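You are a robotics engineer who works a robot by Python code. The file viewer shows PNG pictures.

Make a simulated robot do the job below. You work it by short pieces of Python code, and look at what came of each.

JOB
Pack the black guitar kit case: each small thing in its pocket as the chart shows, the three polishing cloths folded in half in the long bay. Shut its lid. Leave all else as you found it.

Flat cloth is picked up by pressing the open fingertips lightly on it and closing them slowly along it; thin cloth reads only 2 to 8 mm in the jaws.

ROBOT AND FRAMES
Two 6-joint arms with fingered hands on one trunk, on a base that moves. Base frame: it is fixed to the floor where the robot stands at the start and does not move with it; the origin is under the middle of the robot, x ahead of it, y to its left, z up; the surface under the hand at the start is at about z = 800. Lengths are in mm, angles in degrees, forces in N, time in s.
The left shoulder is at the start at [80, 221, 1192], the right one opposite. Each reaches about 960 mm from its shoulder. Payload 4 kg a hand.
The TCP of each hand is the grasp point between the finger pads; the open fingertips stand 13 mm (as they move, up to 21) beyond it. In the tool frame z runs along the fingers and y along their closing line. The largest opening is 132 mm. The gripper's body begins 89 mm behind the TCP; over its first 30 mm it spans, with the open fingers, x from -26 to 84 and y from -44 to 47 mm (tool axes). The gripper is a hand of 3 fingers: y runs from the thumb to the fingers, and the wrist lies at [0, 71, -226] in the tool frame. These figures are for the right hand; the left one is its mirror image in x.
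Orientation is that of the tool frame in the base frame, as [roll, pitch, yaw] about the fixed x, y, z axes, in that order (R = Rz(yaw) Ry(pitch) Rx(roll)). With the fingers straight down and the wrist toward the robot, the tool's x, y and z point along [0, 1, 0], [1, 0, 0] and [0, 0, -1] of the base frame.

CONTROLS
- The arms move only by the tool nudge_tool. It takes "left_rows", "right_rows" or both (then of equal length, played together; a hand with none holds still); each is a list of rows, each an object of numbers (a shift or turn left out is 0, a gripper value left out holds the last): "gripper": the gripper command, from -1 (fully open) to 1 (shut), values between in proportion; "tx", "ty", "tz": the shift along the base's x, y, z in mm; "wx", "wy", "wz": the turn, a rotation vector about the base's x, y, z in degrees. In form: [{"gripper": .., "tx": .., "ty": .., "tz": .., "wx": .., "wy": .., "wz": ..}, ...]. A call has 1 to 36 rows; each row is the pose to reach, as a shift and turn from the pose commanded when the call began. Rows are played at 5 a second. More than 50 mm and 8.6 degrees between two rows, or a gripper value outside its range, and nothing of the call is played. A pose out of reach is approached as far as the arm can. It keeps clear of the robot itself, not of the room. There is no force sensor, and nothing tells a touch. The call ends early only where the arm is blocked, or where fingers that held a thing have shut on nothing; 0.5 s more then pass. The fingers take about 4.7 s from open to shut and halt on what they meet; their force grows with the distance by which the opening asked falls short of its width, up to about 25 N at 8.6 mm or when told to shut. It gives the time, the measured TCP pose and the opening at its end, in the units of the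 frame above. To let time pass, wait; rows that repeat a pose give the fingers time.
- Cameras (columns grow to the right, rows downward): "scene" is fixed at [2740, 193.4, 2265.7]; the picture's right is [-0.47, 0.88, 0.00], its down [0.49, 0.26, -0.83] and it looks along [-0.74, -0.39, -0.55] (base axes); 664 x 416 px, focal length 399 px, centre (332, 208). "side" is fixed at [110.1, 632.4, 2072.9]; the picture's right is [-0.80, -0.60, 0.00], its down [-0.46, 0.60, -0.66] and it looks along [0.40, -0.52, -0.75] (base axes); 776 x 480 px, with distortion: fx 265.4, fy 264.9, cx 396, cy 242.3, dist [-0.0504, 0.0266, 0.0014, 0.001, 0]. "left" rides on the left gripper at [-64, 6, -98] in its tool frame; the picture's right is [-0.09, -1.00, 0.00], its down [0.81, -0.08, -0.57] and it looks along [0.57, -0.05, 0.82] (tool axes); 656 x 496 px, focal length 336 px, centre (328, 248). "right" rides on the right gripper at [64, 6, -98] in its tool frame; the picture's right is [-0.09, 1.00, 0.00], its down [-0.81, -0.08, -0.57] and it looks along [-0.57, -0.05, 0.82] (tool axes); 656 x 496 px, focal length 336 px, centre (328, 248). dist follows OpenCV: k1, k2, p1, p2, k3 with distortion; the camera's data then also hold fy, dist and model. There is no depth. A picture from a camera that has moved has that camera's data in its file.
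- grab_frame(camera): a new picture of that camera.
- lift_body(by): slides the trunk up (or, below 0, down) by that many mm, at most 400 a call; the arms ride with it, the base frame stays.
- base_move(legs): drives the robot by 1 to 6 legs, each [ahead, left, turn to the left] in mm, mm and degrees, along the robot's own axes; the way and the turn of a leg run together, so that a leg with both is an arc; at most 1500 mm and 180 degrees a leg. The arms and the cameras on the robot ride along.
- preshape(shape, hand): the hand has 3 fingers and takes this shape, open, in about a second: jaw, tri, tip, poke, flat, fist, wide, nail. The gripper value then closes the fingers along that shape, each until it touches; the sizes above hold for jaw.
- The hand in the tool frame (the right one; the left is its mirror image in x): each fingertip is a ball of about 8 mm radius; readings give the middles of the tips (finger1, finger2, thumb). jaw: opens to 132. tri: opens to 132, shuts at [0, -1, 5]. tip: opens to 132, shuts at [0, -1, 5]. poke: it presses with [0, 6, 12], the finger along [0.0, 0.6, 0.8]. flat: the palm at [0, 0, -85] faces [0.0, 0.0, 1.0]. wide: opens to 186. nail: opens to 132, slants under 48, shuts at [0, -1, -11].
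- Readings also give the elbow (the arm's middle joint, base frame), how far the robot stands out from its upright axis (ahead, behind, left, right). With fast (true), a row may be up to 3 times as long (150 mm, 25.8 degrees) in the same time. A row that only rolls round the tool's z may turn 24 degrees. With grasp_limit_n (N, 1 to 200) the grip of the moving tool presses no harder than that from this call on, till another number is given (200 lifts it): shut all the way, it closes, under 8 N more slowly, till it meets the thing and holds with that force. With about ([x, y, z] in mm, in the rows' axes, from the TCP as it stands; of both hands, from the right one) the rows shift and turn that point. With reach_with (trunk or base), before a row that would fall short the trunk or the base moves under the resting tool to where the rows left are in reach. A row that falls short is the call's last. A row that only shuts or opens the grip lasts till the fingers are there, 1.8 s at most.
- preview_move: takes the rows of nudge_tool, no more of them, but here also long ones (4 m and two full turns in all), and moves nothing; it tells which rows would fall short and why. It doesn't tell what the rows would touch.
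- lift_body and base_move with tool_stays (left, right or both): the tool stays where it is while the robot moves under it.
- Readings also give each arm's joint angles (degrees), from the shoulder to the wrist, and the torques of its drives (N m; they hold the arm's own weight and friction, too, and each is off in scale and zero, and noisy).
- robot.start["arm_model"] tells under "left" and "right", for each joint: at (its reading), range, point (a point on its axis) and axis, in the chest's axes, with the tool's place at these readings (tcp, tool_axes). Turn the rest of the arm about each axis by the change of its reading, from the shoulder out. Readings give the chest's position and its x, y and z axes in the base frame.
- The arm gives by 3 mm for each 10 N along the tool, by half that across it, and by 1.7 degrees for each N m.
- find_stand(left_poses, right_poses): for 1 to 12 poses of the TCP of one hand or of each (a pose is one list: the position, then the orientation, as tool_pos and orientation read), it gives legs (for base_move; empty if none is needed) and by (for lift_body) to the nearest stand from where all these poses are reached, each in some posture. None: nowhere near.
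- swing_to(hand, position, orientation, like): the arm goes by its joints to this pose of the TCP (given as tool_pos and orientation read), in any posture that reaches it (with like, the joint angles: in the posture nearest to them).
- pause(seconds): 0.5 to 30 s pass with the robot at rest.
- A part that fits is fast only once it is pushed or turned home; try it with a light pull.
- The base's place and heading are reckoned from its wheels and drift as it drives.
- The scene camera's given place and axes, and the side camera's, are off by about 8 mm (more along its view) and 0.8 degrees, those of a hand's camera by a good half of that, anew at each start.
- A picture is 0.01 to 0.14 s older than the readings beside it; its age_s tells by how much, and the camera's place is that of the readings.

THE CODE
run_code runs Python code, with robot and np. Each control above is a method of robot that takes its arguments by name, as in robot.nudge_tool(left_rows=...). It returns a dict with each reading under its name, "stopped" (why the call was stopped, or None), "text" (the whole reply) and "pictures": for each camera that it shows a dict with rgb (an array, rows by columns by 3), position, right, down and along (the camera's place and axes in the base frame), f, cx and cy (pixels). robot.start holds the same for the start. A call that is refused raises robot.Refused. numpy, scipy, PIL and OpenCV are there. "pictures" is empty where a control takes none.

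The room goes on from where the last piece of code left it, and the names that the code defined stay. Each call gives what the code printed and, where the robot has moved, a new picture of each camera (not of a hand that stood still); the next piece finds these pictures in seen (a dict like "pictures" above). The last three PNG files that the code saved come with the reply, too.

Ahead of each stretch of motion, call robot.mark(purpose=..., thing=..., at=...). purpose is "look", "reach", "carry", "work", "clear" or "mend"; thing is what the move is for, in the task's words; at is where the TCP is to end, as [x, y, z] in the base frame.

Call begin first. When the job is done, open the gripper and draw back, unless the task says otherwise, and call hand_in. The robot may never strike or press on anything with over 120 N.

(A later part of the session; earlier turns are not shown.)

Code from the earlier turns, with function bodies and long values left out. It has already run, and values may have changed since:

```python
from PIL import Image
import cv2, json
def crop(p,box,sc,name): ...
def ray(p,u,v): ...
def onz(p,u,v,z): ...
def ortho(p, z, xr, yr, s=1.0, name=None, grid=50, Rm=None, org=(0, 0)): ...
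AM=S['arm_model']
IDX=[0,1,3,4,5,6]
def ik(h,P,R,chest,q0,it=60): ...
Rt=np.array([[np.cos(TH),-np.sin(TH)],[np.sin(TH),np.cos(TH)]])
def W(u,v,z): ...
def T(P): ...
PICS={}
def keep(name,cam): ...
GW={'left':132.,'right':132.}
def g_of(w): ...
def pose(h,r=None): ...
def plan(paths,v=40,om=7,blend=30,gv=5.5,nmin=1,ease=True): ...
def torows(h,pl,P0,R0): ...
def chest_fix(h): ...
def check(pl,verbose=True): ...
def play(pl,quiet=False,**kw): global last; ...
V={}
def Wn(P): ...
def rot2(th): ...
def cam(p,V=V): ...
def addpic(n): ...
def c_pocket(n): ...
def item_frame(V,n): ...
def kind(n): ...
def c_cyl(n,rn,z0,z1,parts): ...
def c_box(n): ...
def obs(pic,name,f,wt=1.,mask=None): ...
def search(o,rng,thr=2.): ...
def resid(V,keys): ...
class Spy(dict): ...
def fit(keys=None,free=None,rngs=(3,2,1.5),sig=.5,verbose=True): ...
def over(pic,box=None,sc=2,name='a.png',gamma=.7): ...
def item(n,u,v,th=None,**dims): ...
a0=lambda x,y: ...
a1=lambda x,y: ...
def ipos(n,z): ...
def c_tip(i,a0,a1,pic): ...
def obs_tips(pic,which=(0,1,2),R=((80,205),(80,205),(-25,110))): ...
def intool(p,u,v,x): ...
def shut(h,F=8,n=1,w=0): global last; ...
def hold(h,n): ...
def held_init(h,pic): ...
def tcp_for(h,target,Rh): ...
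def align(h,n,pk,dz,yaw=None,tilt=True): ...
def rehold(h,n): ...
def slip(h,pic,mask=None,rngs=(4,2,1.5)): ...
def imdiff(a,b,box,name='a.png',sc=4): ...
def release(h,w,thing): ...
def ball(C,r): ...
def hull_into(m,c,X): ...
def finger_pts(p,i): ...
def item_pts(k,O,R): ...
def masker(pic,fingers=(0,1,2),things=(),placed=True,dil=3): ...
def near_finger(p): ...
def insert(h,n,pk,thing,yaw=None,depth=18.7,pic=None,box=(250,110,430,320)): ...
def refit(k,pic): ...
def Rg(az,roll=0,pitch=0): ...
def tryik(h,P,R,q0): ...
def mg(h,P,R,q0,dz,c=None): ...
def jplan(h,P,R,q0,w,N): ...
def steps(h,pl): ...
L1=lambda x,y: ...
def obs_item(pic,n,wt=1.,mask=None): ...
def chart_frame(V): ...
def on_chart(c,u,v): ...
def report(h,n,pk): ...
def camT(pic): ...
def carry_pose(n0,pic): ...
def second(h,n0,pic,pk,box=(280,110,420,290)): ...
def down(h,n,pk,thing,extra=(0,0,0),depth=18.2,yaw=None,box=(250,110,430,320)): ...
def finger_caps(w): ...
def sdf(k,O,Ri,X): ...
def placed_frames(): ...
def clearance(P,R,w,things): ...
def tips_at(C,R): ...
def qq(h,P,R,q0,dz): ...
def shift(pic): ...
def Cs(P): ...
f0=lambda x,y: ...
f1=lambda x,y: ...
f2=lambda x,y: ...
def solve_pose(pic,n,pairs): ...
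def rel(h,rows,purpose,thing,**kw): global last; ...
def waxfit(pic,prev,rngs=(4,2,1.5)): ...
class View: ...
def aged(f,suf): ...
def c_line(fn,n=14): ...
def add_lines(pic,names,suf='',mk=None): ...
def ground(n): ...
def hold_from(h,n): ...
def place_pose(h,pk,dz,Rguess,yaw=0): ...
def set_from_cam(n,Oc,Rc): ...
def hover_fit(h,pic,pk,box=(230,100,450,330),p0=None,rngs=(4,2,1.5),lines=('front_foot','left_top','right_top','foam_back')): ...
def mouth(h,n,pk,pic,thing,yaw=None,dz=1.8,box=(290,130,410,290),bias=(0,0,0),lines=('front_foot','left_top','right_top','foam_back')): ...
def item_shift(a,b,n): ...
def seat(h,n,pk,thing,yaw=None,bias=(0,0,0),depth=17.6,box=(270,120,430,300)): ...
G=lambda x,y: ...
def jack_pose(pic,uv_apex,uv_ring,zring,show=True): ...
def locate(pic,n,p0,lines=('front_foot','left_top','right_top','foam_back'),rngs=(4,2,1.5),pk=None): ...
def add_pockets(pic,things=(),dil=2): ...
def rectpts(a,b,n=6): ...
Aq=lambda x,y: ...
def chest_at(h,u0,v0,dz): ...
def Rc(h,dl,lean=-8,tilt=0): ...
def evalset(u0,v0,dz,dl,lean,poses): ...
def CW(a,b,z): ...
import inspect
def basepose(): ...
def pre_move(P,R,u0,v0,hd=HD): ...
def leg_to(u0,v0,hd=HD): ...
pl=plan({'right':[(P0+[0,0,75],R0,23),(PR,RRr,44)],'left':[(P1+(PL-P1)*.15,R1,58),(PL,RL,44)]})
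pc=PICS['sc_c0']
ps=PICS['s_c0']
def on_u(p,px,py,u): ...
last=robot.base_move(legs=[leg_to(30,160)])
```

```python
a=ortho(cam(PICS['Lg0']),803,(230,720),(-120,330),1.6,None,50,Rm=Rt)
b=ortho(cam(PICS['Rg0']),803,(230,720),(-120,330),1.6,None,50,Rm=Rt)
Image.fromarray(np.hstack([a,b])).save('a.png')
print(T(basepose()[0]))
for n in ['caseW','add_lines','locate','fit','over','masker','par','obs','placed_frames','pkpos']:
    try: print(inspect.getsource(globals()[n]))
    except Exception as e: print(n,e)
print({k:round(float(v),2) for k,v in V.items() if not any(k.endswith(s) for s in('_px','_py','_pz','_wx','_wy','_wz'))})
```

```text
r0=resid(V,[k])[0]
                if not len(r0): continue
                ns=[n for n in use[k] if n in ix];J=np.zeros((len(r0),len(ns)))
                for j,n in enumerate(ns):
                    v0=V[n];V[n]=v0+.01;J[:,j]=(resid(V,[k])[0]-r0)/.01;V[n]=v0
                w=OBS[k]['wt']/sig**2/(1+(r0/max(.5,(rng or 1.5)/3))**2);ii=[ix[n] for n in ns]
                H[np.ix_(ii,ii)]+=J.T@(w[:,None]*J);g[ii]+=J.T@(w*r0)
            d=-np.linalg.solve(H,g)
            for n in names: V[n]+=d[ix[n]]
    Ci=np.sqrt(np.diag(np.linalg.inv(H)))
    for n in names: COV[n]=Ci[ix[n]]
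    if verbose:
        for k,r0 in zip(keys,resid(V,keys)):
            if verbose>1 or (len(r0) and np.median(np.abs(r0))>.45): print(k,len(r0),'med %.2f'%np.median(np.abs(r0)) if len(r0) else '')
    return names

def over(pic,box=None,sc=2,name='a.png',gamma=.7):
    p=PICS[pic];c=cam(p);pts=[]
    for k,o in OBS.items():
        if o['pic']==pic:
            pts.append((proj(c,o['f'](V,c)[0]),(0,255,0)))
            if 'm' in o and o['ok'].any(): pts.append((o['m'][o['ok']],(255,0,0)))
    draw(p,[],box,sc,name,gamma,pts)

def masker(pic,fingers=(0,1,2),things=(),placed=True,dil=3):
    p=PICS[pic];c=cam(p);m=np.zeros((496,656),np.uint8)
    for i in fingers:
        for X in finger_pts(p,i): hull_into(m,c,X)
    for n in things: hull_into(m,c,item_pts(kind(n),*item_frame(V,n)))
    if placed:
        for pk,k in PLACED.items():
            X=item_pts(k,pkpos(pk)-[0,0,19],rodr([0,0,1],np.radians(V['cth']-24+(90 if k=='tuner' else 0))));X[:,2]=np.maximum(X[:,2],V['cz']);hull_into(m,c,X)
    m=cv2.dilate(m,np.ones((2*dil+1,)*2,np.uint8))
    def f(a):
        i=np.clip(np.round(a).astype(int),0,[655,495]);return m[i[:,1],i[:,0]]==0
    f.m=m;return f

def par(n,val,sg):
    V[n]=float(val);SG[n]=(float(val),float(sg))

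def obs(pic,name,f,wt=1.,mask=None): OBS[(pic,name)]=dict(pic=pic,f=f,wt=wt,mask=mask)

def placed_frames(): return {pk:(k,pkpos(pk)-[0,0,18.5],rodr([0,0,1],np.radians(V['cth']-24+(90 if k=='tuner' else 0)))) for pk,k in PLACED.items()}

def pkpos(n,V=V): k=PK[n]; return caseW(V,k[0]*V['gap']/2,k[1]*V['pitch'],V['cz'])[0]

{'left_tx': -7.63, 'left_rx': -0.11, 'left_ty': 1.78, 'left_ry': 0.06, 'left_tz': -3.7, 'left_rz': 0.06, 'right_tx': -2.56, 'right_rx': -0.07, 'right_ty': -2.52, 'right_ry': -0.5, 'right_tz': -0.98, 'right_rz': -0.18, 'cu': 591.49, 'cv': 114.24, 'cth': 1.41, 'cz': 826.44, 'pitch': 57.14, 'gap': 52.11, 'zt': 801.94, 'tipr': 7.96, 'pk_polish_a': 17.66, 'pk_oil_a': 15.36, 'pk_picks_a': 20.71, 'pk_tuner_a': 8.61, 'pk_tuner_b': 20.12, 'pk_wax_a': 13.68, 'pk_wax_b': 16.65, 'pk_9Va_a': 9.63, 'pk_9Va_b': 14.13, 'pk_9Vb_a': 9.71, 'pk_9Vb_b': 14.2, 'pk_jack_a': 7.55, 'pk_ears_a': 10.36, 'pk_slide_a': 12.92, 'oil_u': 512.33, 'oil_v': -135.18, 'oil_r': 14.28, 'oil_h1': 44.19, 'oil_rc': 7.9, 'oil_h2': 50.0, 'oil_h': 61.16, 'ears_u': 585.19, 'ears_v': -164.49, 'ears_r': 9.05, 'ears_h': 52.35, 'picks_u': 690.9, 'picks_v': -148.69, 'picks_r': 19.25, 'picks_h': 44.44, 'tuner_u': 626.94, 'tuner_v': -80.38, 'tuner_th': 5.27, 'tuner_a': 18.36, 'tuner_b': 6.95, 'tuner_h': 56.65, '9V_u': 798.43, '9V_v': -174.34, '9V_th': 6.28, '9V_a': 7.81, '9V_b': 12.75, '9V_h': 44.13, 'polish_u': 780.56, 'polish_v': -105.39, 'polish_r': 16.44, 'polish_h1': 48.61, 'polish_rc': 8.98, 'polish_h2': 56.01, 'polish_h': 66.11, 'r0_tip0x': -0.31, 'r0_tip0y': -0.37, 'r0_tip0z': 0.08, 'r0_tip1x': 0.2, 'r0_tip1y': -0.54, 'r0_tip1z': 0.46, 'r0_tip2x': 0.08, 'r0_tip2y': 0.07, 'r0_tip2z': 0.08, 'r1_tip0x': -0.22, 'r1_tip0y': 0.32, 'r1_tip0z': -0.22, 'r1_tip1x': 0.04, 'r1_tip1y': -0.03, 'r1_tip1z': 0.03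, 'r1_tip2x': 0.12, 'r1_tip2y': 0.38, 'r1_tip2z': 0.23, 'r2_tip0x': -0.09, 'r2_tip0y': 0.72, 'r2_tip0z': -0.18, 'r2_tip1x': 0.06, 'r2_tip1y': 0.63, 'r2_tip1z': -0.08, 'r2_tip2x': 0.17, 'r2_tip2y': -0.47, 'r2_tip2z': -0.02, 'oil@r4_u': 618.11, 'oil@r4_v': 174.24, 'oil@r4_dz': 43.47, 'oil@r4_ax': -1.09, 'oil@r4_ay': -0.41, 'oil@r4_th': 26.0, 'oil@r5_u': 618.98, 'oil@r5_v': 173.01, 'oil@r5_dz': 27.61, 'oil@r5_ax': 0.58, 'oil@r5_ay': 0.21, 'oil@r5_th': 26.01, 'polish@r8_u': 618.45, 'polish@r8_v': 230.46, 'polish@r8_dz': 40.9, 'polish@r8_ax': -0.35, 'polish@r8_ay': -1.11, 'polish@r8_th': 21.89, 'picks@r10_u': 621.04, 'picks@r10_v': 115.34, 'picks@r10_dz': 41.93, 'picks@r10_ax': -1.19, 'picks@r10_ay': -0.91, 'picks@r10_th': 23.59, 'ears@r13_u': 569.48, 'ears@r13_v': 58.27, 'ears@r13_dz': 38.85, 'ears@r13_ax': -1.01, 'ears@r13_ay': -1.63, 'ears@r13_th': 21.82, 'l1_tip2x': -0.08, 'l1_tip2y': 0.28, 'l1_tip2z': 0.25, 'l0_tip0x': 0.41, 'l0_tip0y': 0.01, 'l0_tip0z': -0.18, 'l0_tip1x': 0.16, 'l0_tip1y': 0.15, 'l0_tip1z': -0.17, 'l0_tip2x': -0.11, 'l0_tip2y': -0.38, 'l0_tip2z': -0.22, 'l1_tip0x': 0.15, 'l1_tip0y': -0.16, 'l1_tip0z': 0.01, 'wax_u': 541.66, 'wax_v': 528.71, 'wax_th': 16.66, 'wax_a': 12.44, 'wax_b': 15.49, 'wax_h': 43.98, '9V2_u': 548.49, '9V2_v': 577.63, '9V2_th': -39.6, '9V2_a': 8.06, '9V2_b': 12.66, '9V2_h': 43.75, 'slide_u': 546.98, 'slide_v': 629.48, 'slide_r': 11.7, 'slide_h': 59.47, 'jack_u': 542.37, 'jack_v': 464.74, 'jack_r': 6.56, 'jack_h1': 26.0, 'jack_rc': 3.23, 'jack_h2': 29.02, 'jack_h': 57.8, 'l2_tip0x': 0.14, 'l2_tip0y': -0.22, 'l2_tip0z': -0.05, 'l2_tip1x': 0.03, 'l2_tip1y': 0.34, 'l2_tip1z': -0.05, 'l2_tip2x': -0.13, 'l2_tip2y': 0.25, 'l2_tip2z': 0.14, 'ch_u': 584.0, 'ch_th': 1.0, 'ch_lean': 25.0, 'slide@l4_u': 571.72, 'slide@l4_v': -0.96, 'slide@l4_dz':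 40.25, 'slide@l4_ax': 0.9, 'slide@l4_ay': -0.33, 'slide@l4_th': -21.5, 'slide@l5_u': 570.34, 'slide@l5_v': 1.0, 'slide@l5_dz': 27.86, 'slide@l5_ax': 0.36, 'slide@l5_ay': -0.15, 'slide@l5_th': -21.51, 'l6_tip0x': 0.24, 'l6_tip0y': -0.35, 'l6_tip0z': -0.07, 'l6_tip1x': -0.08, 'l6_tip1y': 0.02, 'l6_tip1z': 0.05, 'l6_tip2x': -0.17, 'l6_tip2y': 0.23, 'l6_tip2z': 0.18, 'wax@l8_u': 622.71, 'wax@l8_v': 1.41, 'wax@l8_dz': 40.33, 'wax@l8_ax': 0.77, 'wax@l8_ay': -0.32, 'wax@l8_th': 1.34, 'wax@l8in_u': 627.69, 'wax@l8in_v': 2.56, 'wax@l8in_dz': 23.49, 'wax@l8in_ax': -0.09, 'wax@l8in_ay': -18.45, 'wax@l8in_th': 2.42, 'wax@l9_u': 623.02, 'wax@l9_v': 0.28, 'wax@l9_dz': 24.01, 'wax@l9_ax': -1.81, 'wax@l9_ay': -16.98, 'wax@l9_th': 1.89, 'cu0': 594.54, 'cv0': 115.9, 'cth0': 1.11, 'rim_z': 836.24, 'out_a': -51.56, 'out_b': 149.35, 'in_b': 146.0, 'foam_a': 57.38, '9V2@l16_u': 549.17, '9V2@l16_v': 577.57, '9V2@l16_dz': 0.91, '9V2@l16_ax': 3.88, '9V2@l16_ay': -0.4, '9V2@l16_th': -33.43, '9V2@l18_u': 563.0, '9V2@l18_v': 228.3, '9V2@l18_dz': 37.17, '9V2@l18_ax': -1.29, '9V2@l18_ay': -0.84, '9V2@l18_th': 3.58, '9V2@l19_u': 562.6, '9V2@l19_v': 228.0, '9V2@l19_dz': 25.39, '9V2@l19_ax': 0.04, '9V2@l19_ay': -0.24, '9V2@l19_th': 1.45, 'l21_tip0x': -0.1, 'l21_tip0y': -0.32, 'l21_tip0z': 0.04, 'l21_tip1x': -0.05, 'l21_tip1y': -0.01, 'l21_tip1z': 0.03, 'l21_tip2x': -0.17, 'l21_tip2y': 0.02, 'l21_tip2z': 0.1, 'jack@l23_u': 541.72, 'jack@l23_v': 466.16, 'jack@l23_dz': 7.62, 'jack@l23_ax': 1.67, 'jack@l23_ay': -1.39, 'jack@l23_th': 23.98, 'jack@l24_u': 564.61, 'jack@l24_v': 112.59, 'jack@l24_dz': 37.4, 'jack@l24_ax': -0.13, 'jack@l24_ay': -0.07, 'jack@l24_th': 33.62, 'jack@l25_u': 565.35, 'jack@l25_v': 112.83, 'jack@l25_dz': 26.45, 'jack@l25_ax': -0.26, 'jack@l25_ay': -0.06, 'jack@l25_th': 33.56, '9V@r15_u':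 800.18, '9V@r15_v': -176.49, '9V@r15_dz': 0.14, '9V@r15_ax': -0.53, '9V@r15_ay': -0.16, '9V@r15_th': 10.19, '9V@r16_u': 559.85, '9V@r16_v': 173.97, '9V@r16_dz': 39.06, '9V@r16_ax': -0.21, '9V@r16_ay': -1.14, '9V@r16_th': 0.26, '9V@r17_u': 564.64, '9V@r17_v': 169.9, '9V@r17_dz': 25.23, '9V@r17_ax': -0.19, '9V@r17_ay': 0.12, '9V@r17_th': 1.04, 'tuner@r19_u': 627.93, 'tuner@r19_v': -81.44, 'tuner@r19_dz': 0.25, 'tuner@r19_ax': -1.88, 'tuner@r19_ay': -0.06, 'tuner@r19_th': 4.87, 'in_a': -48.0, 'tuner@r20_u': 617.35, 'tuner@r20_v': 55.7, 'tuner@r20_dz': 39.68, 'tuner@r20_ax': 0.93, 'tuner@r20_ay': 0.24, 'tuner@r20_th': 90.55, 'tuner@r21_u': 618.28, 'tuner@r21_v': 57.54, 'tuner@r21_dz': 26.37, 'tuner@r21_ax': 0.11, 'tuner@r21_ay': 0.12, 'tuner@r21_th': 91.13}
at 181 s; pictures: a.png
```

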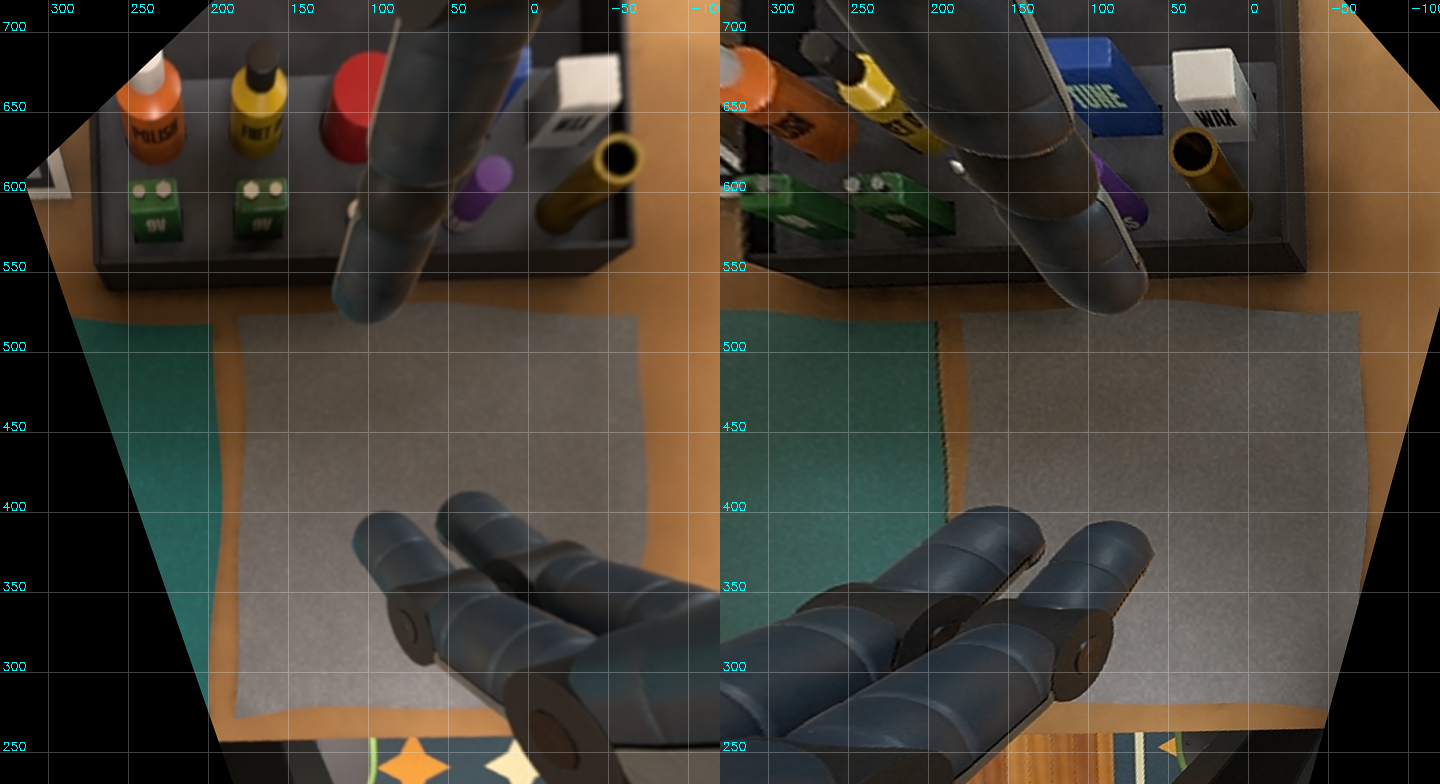

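```python
def case_ortho(n,z,ar=(-80,260),br=(-180,180),s=2,gamma=.6,grid=50):
    Rm=Rt@rot2(V['cth']);org=Rt@[V['cu'],V['cv']]
    c=cam(PICS[n]);c=dict(c);c['rgb']=(255*(c['rgb']/255.)**gamma).astype(np.uint8)
    im=ortho(c,z,ar,br,s,None,grid,Rm=Rm,org=org)
    px=lambda a,b:(int(round((br[1]-b)*s)),int(round((ar[1]-a)*s)))
    for (a0,b0,a1,b1) in [(-51.5,-149.4,-51.5,149.4),(-51.5,149.4,226,149.4),(-51.5,-149.4,226,-149.4),(57,-146,57,146),(222,-146,222,146)]:
        ov=im.copy();cv2.line(ov,px(a0,b0),px(a1,b1),(255,0,0),1);im=cv2.addWeighted(ov,.5,im,.5,0)
    return im
Image.fromarray(np.hstack([case_ortho('Lg0',836),case_ortho('Rg0',836)])).save('a.png')
Image.fromarray(np.hstack([case_ortho('Lg0',802),case_ortho('Rg0',802)])).save('b.png')
```

```text
at 181 s; pictures: a.png, b.png
```

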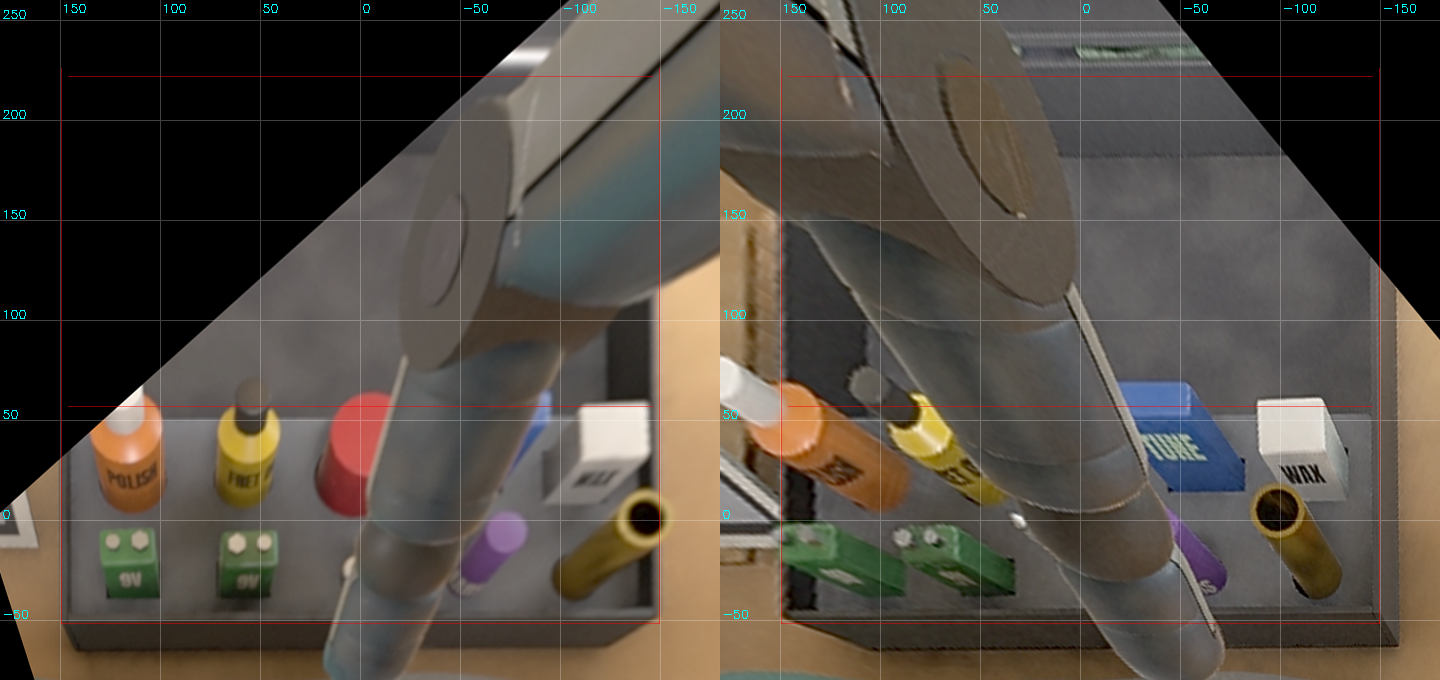

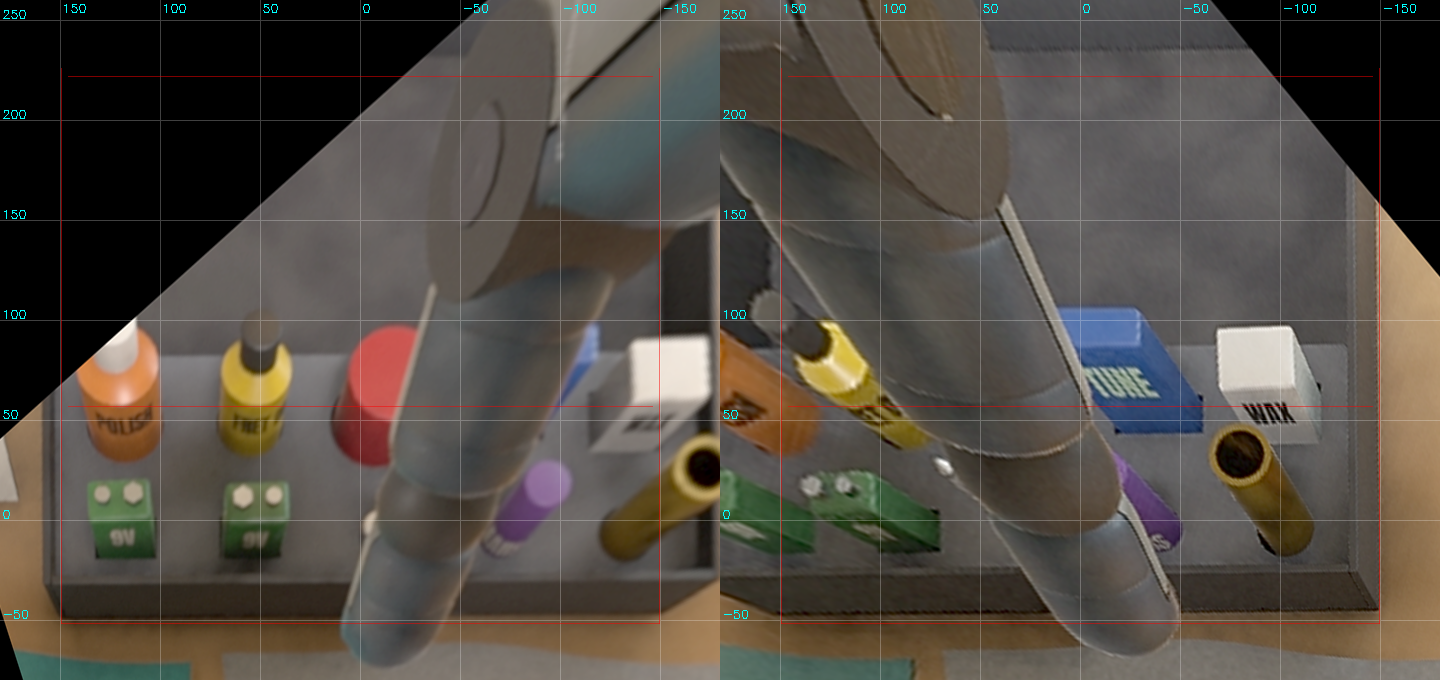

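```python
V['cu']+=4;V['cth']+=.45
HD=-24+V['cth'];print(HD)
def mm(h,P,R):
    q,e=ik(h,P,R,chest_fix(h),last[h+'_joint angles']);rg=np.array(AM[h]['range']);m=np.minimum(q-rg[:,0],rg[:,1]-q)[IDX]
    return '%3d(j%d)'%(m.min(),IDX[int(m.argmin())]+1) if e<1 else '   -   '
for dl,lean in[(12,-8),(12,0),(8,0),(5,0),(8,-4),(16,0)]:
    s='dl %d lean %d: '%(dl,lean)
    for nm,(u,vc,z,tilt) in dict(grey=(401,52,815,0),up=(480,80,1000,5),teal=(401,320,815,0),tup=(430,280,1000,0),over=(795,115,950,20),mid=(745,115,870,12),end=(695,115,825,0),end10=(700,115,825,10)).items():
        s+=nm+' '+mm('left',W(u,vc+95,z),Rc('left',dl,lean,tilt))+mm('right',W(u,vc-95,z),Rc('right',dl,lean,tilt))+' | '
    print(s)
```

```text
-22.140449398818618
dl 12 lean -8: grey  37(j6) 10(j7) | up  23(j6) 12(j4) | teal  15(j7) 48(j6) | tup  11(j4) 22(j4) | over  46(j7) 19(j7) | mid  49(j7) 20(j7) | end  43(j7) 18(j7) | end10  53(j7) 23(j7) | 
dl 12 lean 0: grey  44(j6) 26(j7) | up  25(j4) 13(j4) | teal   0(j7) 41(j6) | tup   8(j7) 20(j6) | over  43(j7) 26(j7) | mid  45(j7) 27(j7) | end  39(j7) 23(j7) | end10  50(j7) 31(j7) | 
dl 8 lean 0: grey  47(j6) 19(j7) | up  24(j4) 13(j7) | teal    -    43(j6) | tup   3(j7) 22(j6) | over  37(j7) 19(j7) | mid  40(j7) 21(j7) | end  34(j7) 17(j7) | end10  44(j7) 25(j7) | 
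dl 5 lean 0: grey  49(j6) 13(j7) | up  24(j4)  9(j7) | teal    -    45(j6) | tup    -    24(j6) | over  33(j7) 14(j7) | mid  35(j7) 16(j7) | end  30(j7) 13(j7) | end10  40(j7) 19(j7) | 
dl 8 lean -4: grey  43(j6) 10(j7) | up  26(j4) 11(j7) | teal   0(j7) 47(j6) | tup   5(j7) 23(j4) | over  39(j7) 15(j7) | mid  42(j7) 17(j7) | end  36(j7) 14(j7) | end10  46(j7) 20(j7) | 
dl 16 lean 0: grey  41(j6) 33(j7) | up  26(j4) 14(j4) | teal   8(j7) 38(j6) | tup  10(j4) 18(j6) | over  48(j7) 32(j7) | mid  51(j7) 34(j7) | end  45(j7) 29(j7) | end10  55(j7) 38(j7) |
at 181 s; pictures: none, as the robot has not moved
```

```python
def mid_pose(h,u,v,z,dl=8,lean=0,tilt=-1.2): return W(u,v,z),Rc(h,dl,lean,tilt)
tg={'left':(400.5,146),'right':(401.5,-44)}
paths={h:[mid_pose(h,*tg[h],850)+(46,),mid_pose(h,*tg[h],822)+(46,)] for h in tg}
pl=plan(paths,v=35)
for h in tg:
    for z in (818.5,816.5,815.3): pl[h].append(mid_pose(h,*tg[h],z)+(46,))
check(pl)
def prev(pl):
    pv=robot.preview_move(**{h+'_rows':torows(h,pl[h],*pose(h)) for h in pl});print(pv['text'].split('\n')[0] if 'every row' in pv['text'] else pv['text']);return 'every row' in pv['text']
if prev(pl):
    robot.mark(purpose='reach',thing='grey polishing cloth',at=pl['right'][-1][0].round(1).tolist())
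    play(pl)
    for h in tg: print(h,last[h+'_fingertips'],last[h+'_joint torques'])
```

```text
left 10 rows; margin 20 err 0.0 elbow z 1109 q [ -53.2  -11.1    0.    96.3  -36.9  -68.3 -109.9]
right 10 rows; margin 9 err 0.0 elbow z 1143 q [  -9.3  -29.6    0.   109.5  -16.2  -42.9 -154.6]
every row is in reach
t 183.7 stopped: None
  left T [400.  145.6 815.5] miss [-0.7 -0.2  0.2] [0. 0. 0.] w 45.0 q [ -53.  -11.    0.   96.  -37.  -68. -110.]
  right T [400.8 -44.6 816.2] miss [-0.9 -0.3  0.9] [ 0.1 -0.2  0. ] w 44.5 q [  -9.  -30.    0.  110.  -16.  -43. -155.]
left [[-12.1, 29.7, 5.1], [11.5, 30.3, 6.4], [0.1, -32.0, 4.1]] [-1.14, 6.15, -0.44, 7.76, -0.27, -0.1, 0.28]
right [[12.0, 30.3, 4.6], [-11.9, 29.6, 5.9], [0.2, -31.9, 4.3]] [1.33, -0.85, 1.07, 8.46, -0.25, 0.49, -0.18]
at 184 s; pictures: scene, right, left, side
```

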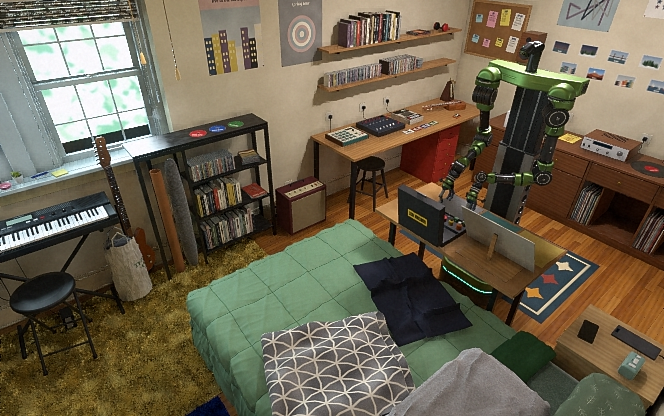

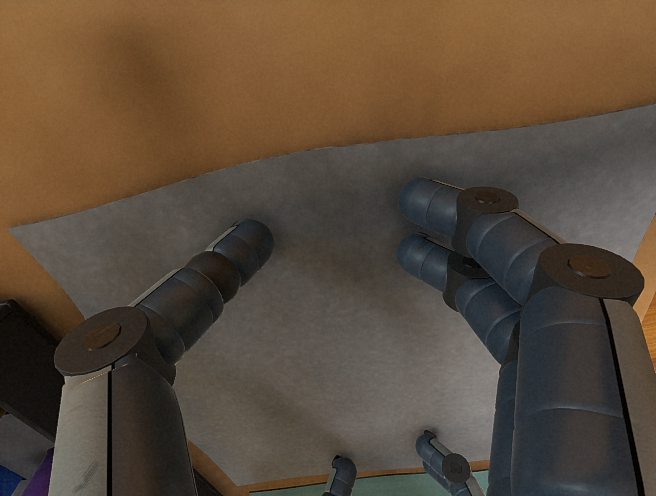

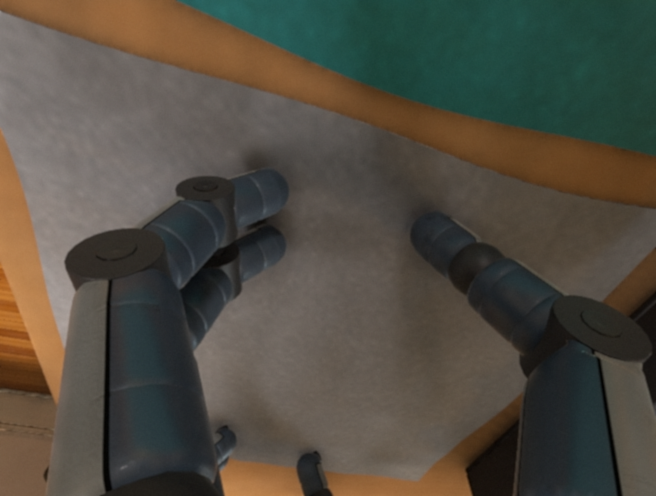

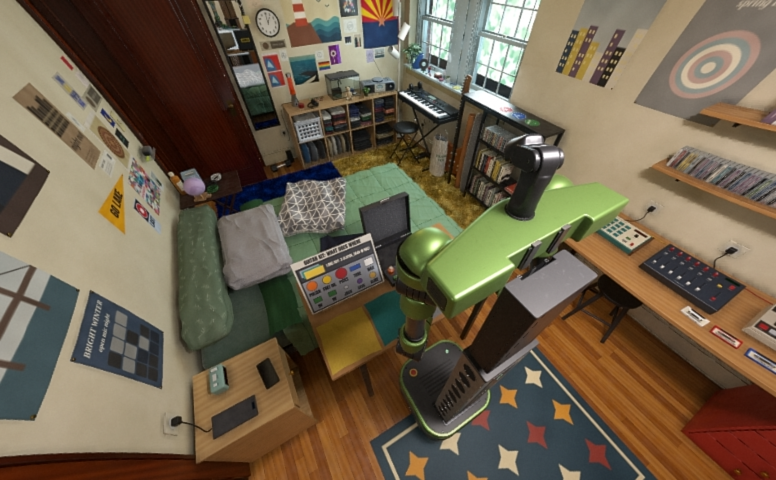

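```python
def rel2(rows,purpose,thing,ws=None,**kw):
    """rows: {hand:[(du,dv,dz),...]} from the commanded pose"""
    global last
    P={h:pose(h)[0] for h in rows};h0=list(rows)[-1]
    robot.mark(purpose=purpose,thing=thing,at=(P[h0]+W(*rows[h0][-1][:3])).round(1).tolist())
    a={h+'_rows':[dict(zip(('tx','ty','tz'),[round(float(x),2) for x in W(*r[:3])]),gripper=g_of(GW[h] if ws is None else ws[i])) for i,r in enumerate(rows[h])] for h in rows}
    last=robot.nudge_tool(**a,**kw);print('t',last['clock'],last['stopped'])
    for h in rows:
        if ws is not None: GW[h]=ws[-1]
        print(h,'moved',T(pose(h)[0]-P[h]),'T',T(pose(h)[0]),'w',last[h+'_gripper_width'],last[h+'_fingertips'],last[h+'_joint torques'])
rel2({'left':[(0,0,-1.8)],'right':[(0,0,-1.3)]},'reach','grey polishing cloth')
```

```text
t 184.2 None
left moved [ 0.  -0.1 -0.4] T [400.  145.5 815.1] w 45.0 [[-12.1, 29.7, 5.1], [11.5, 30.3, 6.4], [-0.4, -30.4, 3.3]] [-1.56, 6.47, -0.39, 6.8, -0.14, -0.04, 0.3]
right moved [ 0.  -0.3 -0.2] T [400.8 -45.  816. ] w 44.5 [[12.0, 30.3, 4.6], [-11.9, 29.6, 5.9], [0.2, -31.9, 4.3]] [2.87, -1.03, 1.4, 7.16, -0.54, 0.06, -0.32]
at 184 s; pictures: scene, side
```

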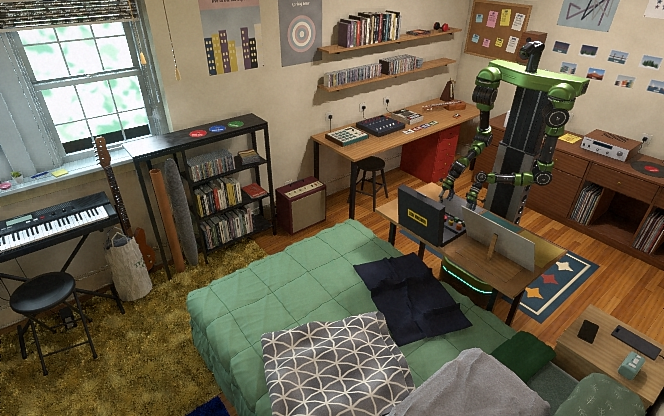

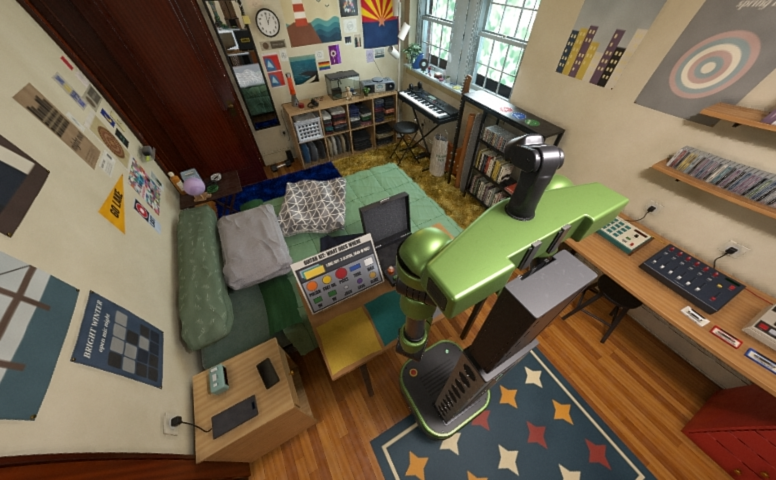

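```python
ws=[42,38,34,30,26,22,18,14,0,0]
rel2({'left':[(0,0,0)]*len(ws),'right':[(0,0,0)]*len(ws)},'reach','grey polishing cloth',ws=ws,grasp_limit_n=20)
```

```text
t 189.0 stopped in row 10 (left hand): the held thing left the tool; the commanded pose is now the measured one
left moved [-0.6  0.2 -0.6] T [399.4 145.6 814.5] w 0.0 [[-12.4, 2.2, 5.4], [11.8, 2.3, 5.1], [0.5, -1.7, 3.0]] [-0.83, 6.06, -0.29, 7.1, -0.31, -0.29, 0.19]
right moved [-0.4  0.  -1.4] T [400.4 -44.9 814.6] w 0.0 [[11.9, 1.1, 4.1], [-12.7, 1.1, 2.7], [-0.5, -2.3, 1.4]] [2.38, -0.51, 1.12, 8.83, -0.5, 0.43, -0.19]
at 189 s; pictures: scene, right, left, side
```

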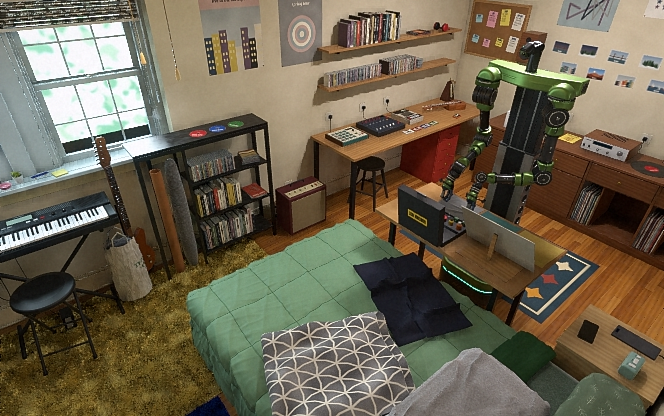

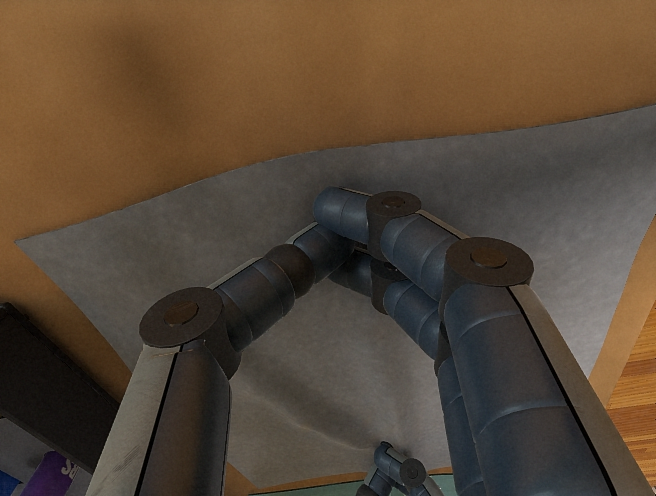

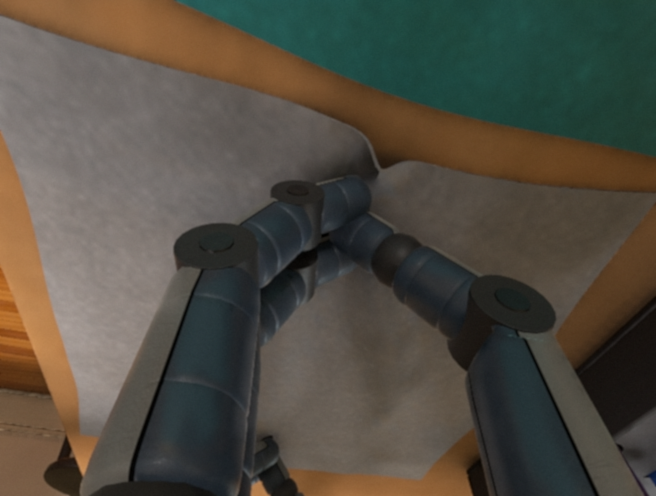

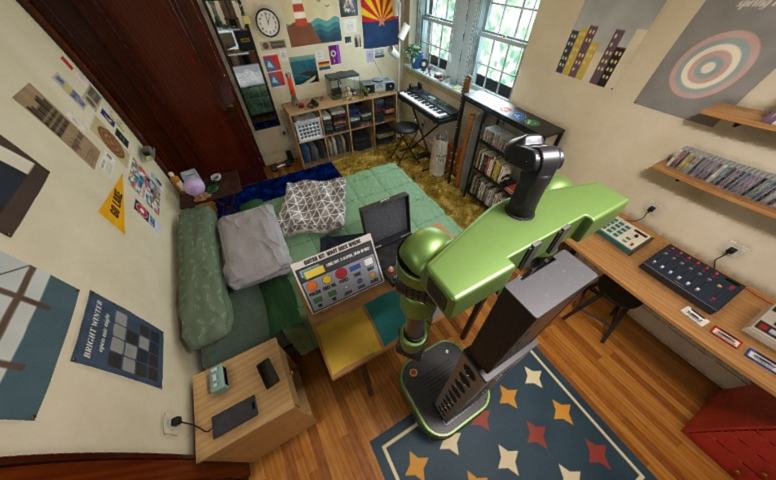

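```python
keep('Lg1','left');keep('Rg1','right');addpic('Lg1');addpic('Rg1')
def gam(p,g=.6):
    c=dict(cam(p));c['rgb']=(255*(c['rgb']/255.)**g).astype(np.uint8);return c
a=ortho(gam(PICS['Lg1']),803,(230,580),(-120,230),2,None,50,Rm=Rt)
b=ortho(gam(PICS['Rg1']),803,(230,580),(-120,230),2,None,50,Rm=Rt)
Image.fromarray(np.hstack([a,b])).save('a.png')
A=Image.fromarray(gam(PICS['Lg1'])['rgb']).crop((230,100,470,340)).resize((720,720),Image.BICUBIC)
B=Image.fromarray(gam(PICS['Rg1'])['rgb']).crop((230,100,470,340)).resize((720,720),Image.BICUBIC)
Image.fromarray(np.hstack([np.array(A),np.array(B)])).save('b.png')
A=Image.fromarray(gam(PICS['Lg1'])['rgb']).crop((200,376,360,496)).resize((720,540),Image.BICUBIC)
B=Image.fromarray(gam(PICS['Rg1'])['rgb']).crop((300,376,460,496)).resize((720,540),Image.BICUBIC)
Image.fromarray(np.hstack([np.array(A),np.array(B)])).save('c.png')
```

```text
at 192 s; pictures: a.png, b.png, c.png
```

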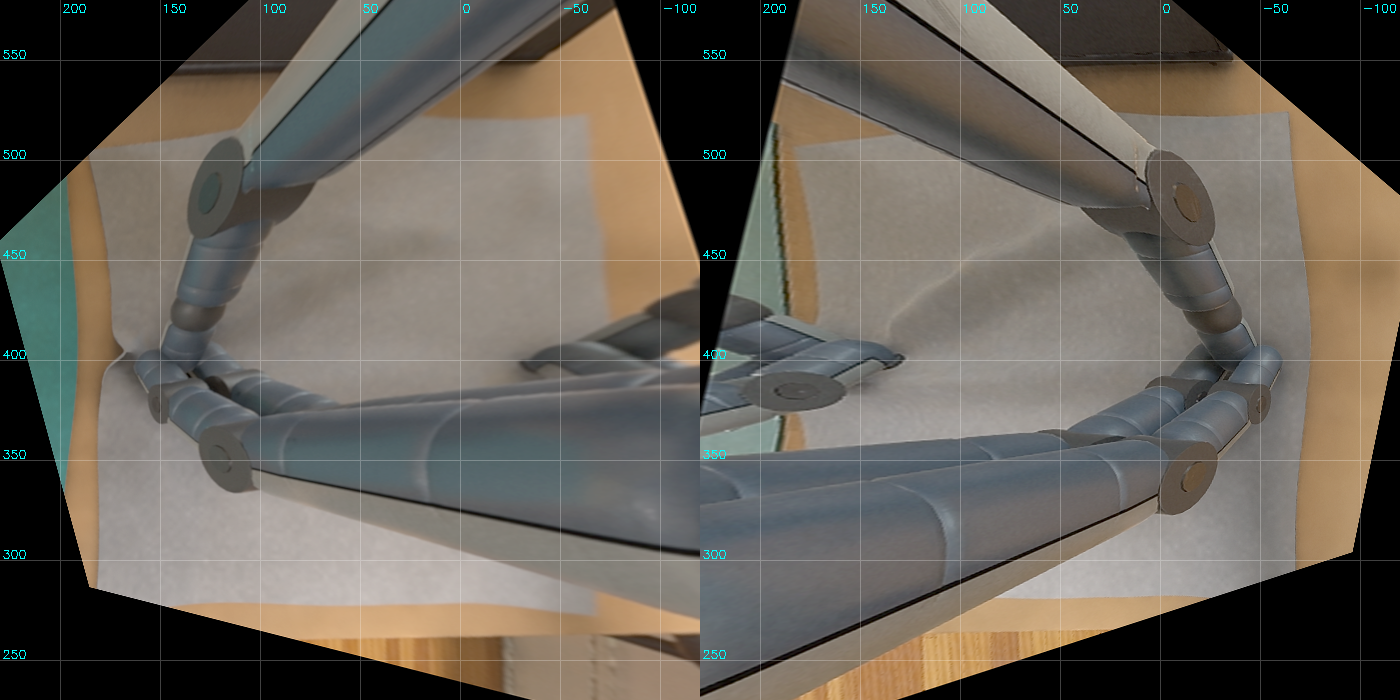

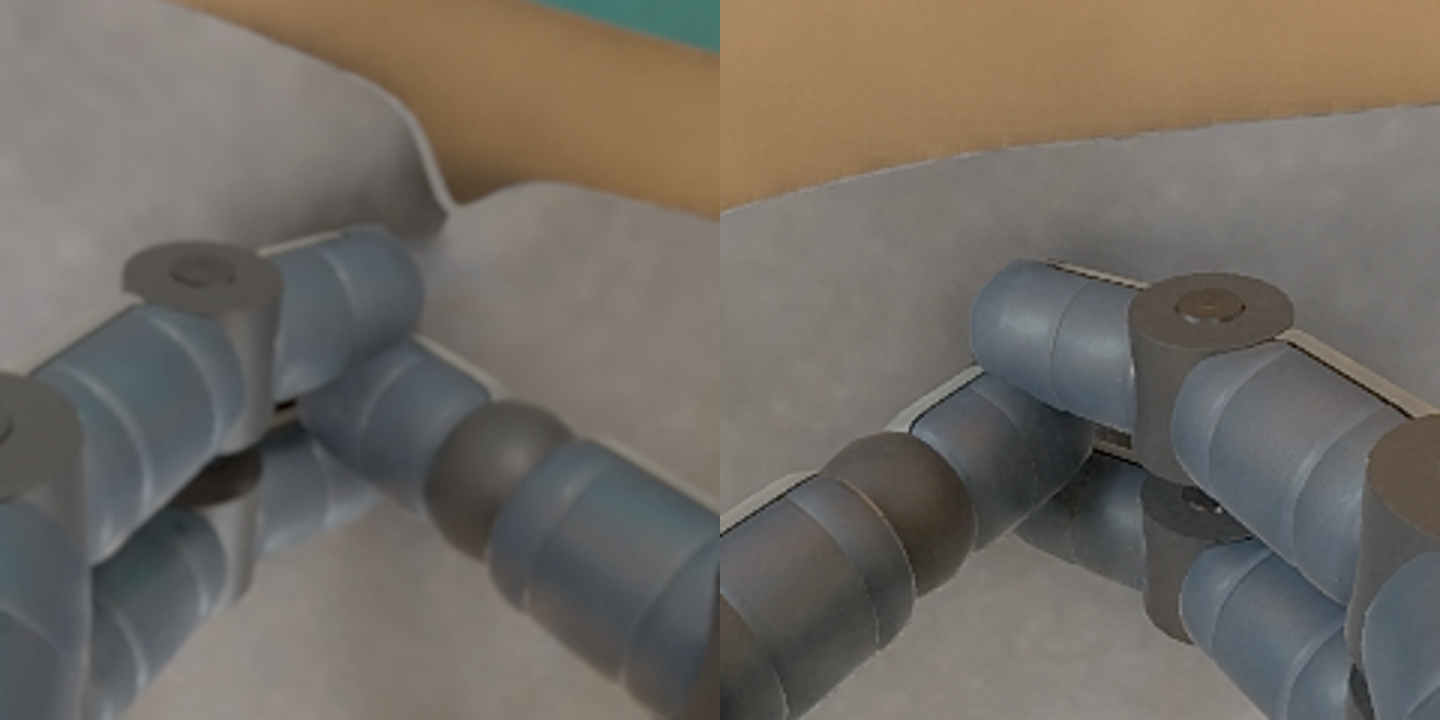

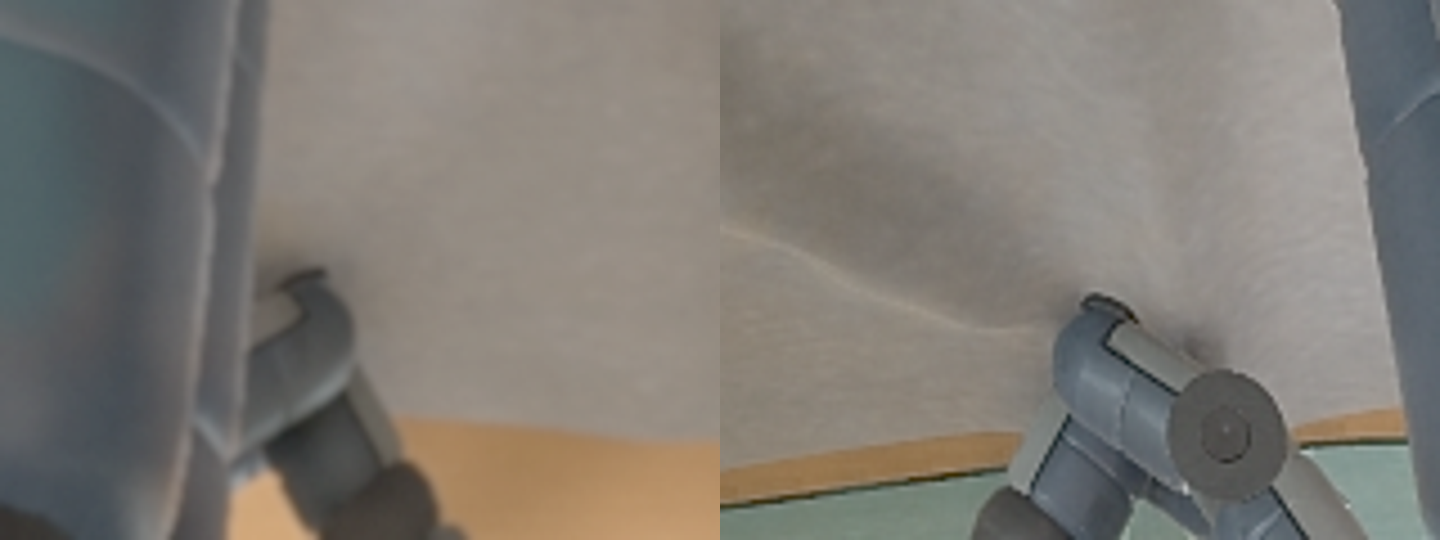

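```python
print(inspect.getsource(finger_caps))
for w in (0,20,45,80,132):
    print(w,[[np.round(x,1).tolist() if hasattr(x,'__len__') else x for x in seg] for seg in finger_caps(w)[0]])
print([(n,round(p.get('w',0))) for n,p in PICS.items() if p['cam'] in('left','right')])
A=Image.fromarray(gam(PICS['Rg0'])['rgb']).crop((330,376,490,496)).resize((1280,960),Image.BICUBIC);A.save('a.png')
A=Image.fromarray(gam(PICS['Rg0'])['rgb']).crop((180,150,540,330)).resize((1440,720),Image.BICUBIC);A.save('b.png')
```

```text
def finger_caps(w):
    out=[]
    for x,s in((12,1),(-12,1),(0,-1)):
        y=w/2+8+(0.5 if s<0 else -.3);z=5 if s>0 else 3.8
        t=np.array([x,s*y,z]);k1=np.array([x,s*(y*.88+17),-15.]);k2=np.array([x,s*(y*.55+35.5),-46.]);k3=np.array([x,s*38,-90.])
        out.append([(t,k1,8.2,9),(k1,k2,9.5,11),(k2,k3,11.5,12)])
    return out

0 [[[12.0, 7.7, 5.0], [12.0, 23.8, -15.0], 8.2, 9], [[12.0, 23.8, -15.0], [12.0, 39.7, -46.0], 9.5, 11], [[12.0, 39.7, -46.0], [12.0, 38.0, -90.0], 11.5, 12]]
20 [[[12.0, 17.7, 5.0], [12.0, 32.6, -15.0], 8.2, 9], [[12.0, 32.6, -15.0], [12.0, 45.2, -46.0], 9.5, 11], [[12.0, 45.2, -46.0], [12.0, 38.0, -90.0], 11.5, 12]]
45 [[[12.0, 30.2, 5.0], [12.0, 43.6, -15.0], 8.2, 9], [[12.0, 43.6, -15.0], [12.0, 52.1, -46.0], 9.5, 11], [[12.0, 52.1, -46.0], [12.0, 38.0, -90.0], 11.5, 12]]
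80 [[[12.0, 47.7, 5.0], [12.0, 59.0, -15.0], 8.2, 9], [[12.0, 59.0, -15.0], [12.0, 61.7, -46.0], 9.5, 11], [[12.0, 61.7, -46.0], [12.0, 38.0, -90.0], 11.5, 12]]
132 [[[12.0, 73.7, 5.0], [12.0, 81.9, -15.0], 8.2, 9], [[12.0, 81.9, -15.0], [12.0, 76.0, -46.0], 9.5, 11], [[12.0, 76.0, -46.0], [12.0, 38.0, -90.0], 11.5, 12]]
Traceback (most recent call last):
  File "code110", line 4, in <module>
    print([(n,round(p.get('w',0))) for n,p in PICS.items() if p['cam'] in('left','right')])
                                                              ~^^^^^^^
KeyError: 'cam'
at 192 s; pictures: none, as the robot has not moved
```

```python
print([(n,round(p.get('w',0))) for n,p in PICS.items() if p.get('cam') in('left','right')])
A=Image.fromarray(gam(PICS['Rg0'])['rgb']).crop((330,376,490,496)).resize((1280,960),Image.BICUBIC);A.save('a.png')
A=Image.fromarray(gam(PICS['Rg0'])['rgb']).crop((180,150,540,330)).resize((1440,720),Image.BICUBIC);A.save('b.png')
A=Image.fromarray(gam(PICS['Rg1'])['rgb']).crop((355,425,435,485)).resize((1280,960),Image.LANCZOS);A.save('c.png')
```

```text
[('r0', 132), ('l0', 132), ('r1', 94), ('r2', 50), ('r3', 22), ('r4', 23), ('r5', 23), ('r6', 22), ('r7', 51), ('r8', 26), ('r8in', 26), ('r9', 58), ('r10', 33), ('r10in', 33), ('r11', 38), ('l1', 132), ('r12', 11), ('r13', 11), ('r13in', 11), ('l2', 44), ('l3', 17), ('l4', 17), ('l5', 17), ('l5in', 17), ('l6', 42), ('l7', 28), ('l8', 28), ('l8in', 29), ('l9', 29), ('l10', 28), ('l11', 27), ('l12', 27), ('l13', 37), ('l14', 36), ('l15', 36), ('l16', 21), ('l17', 21), ('l18', 19), ('l19', 19), ('l19a', 19), ('l19b', 19), ('l20', 27), ('l21', 18), ('l22', 3), ('l23', 3), ('l24', 3), ('l25', 3), ('l25a', 3), ('l25b', 4), ('l26', 18), ('r14', 35), ('r15', 22), ('r16', 22), ('r17', 22), ('r17a', 22),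 ('r17b', 22), ('r18', 26), ('r19', 12), ('r20', 12), ('r21', 12), ('r21a', 12), ('r21b', 12), ('Lg0', 44), ('Rg0', 43), ('Lg1', 0), ('Rg1', 0)]
at 192 s; pictures: a.png, b.png, c.png
```

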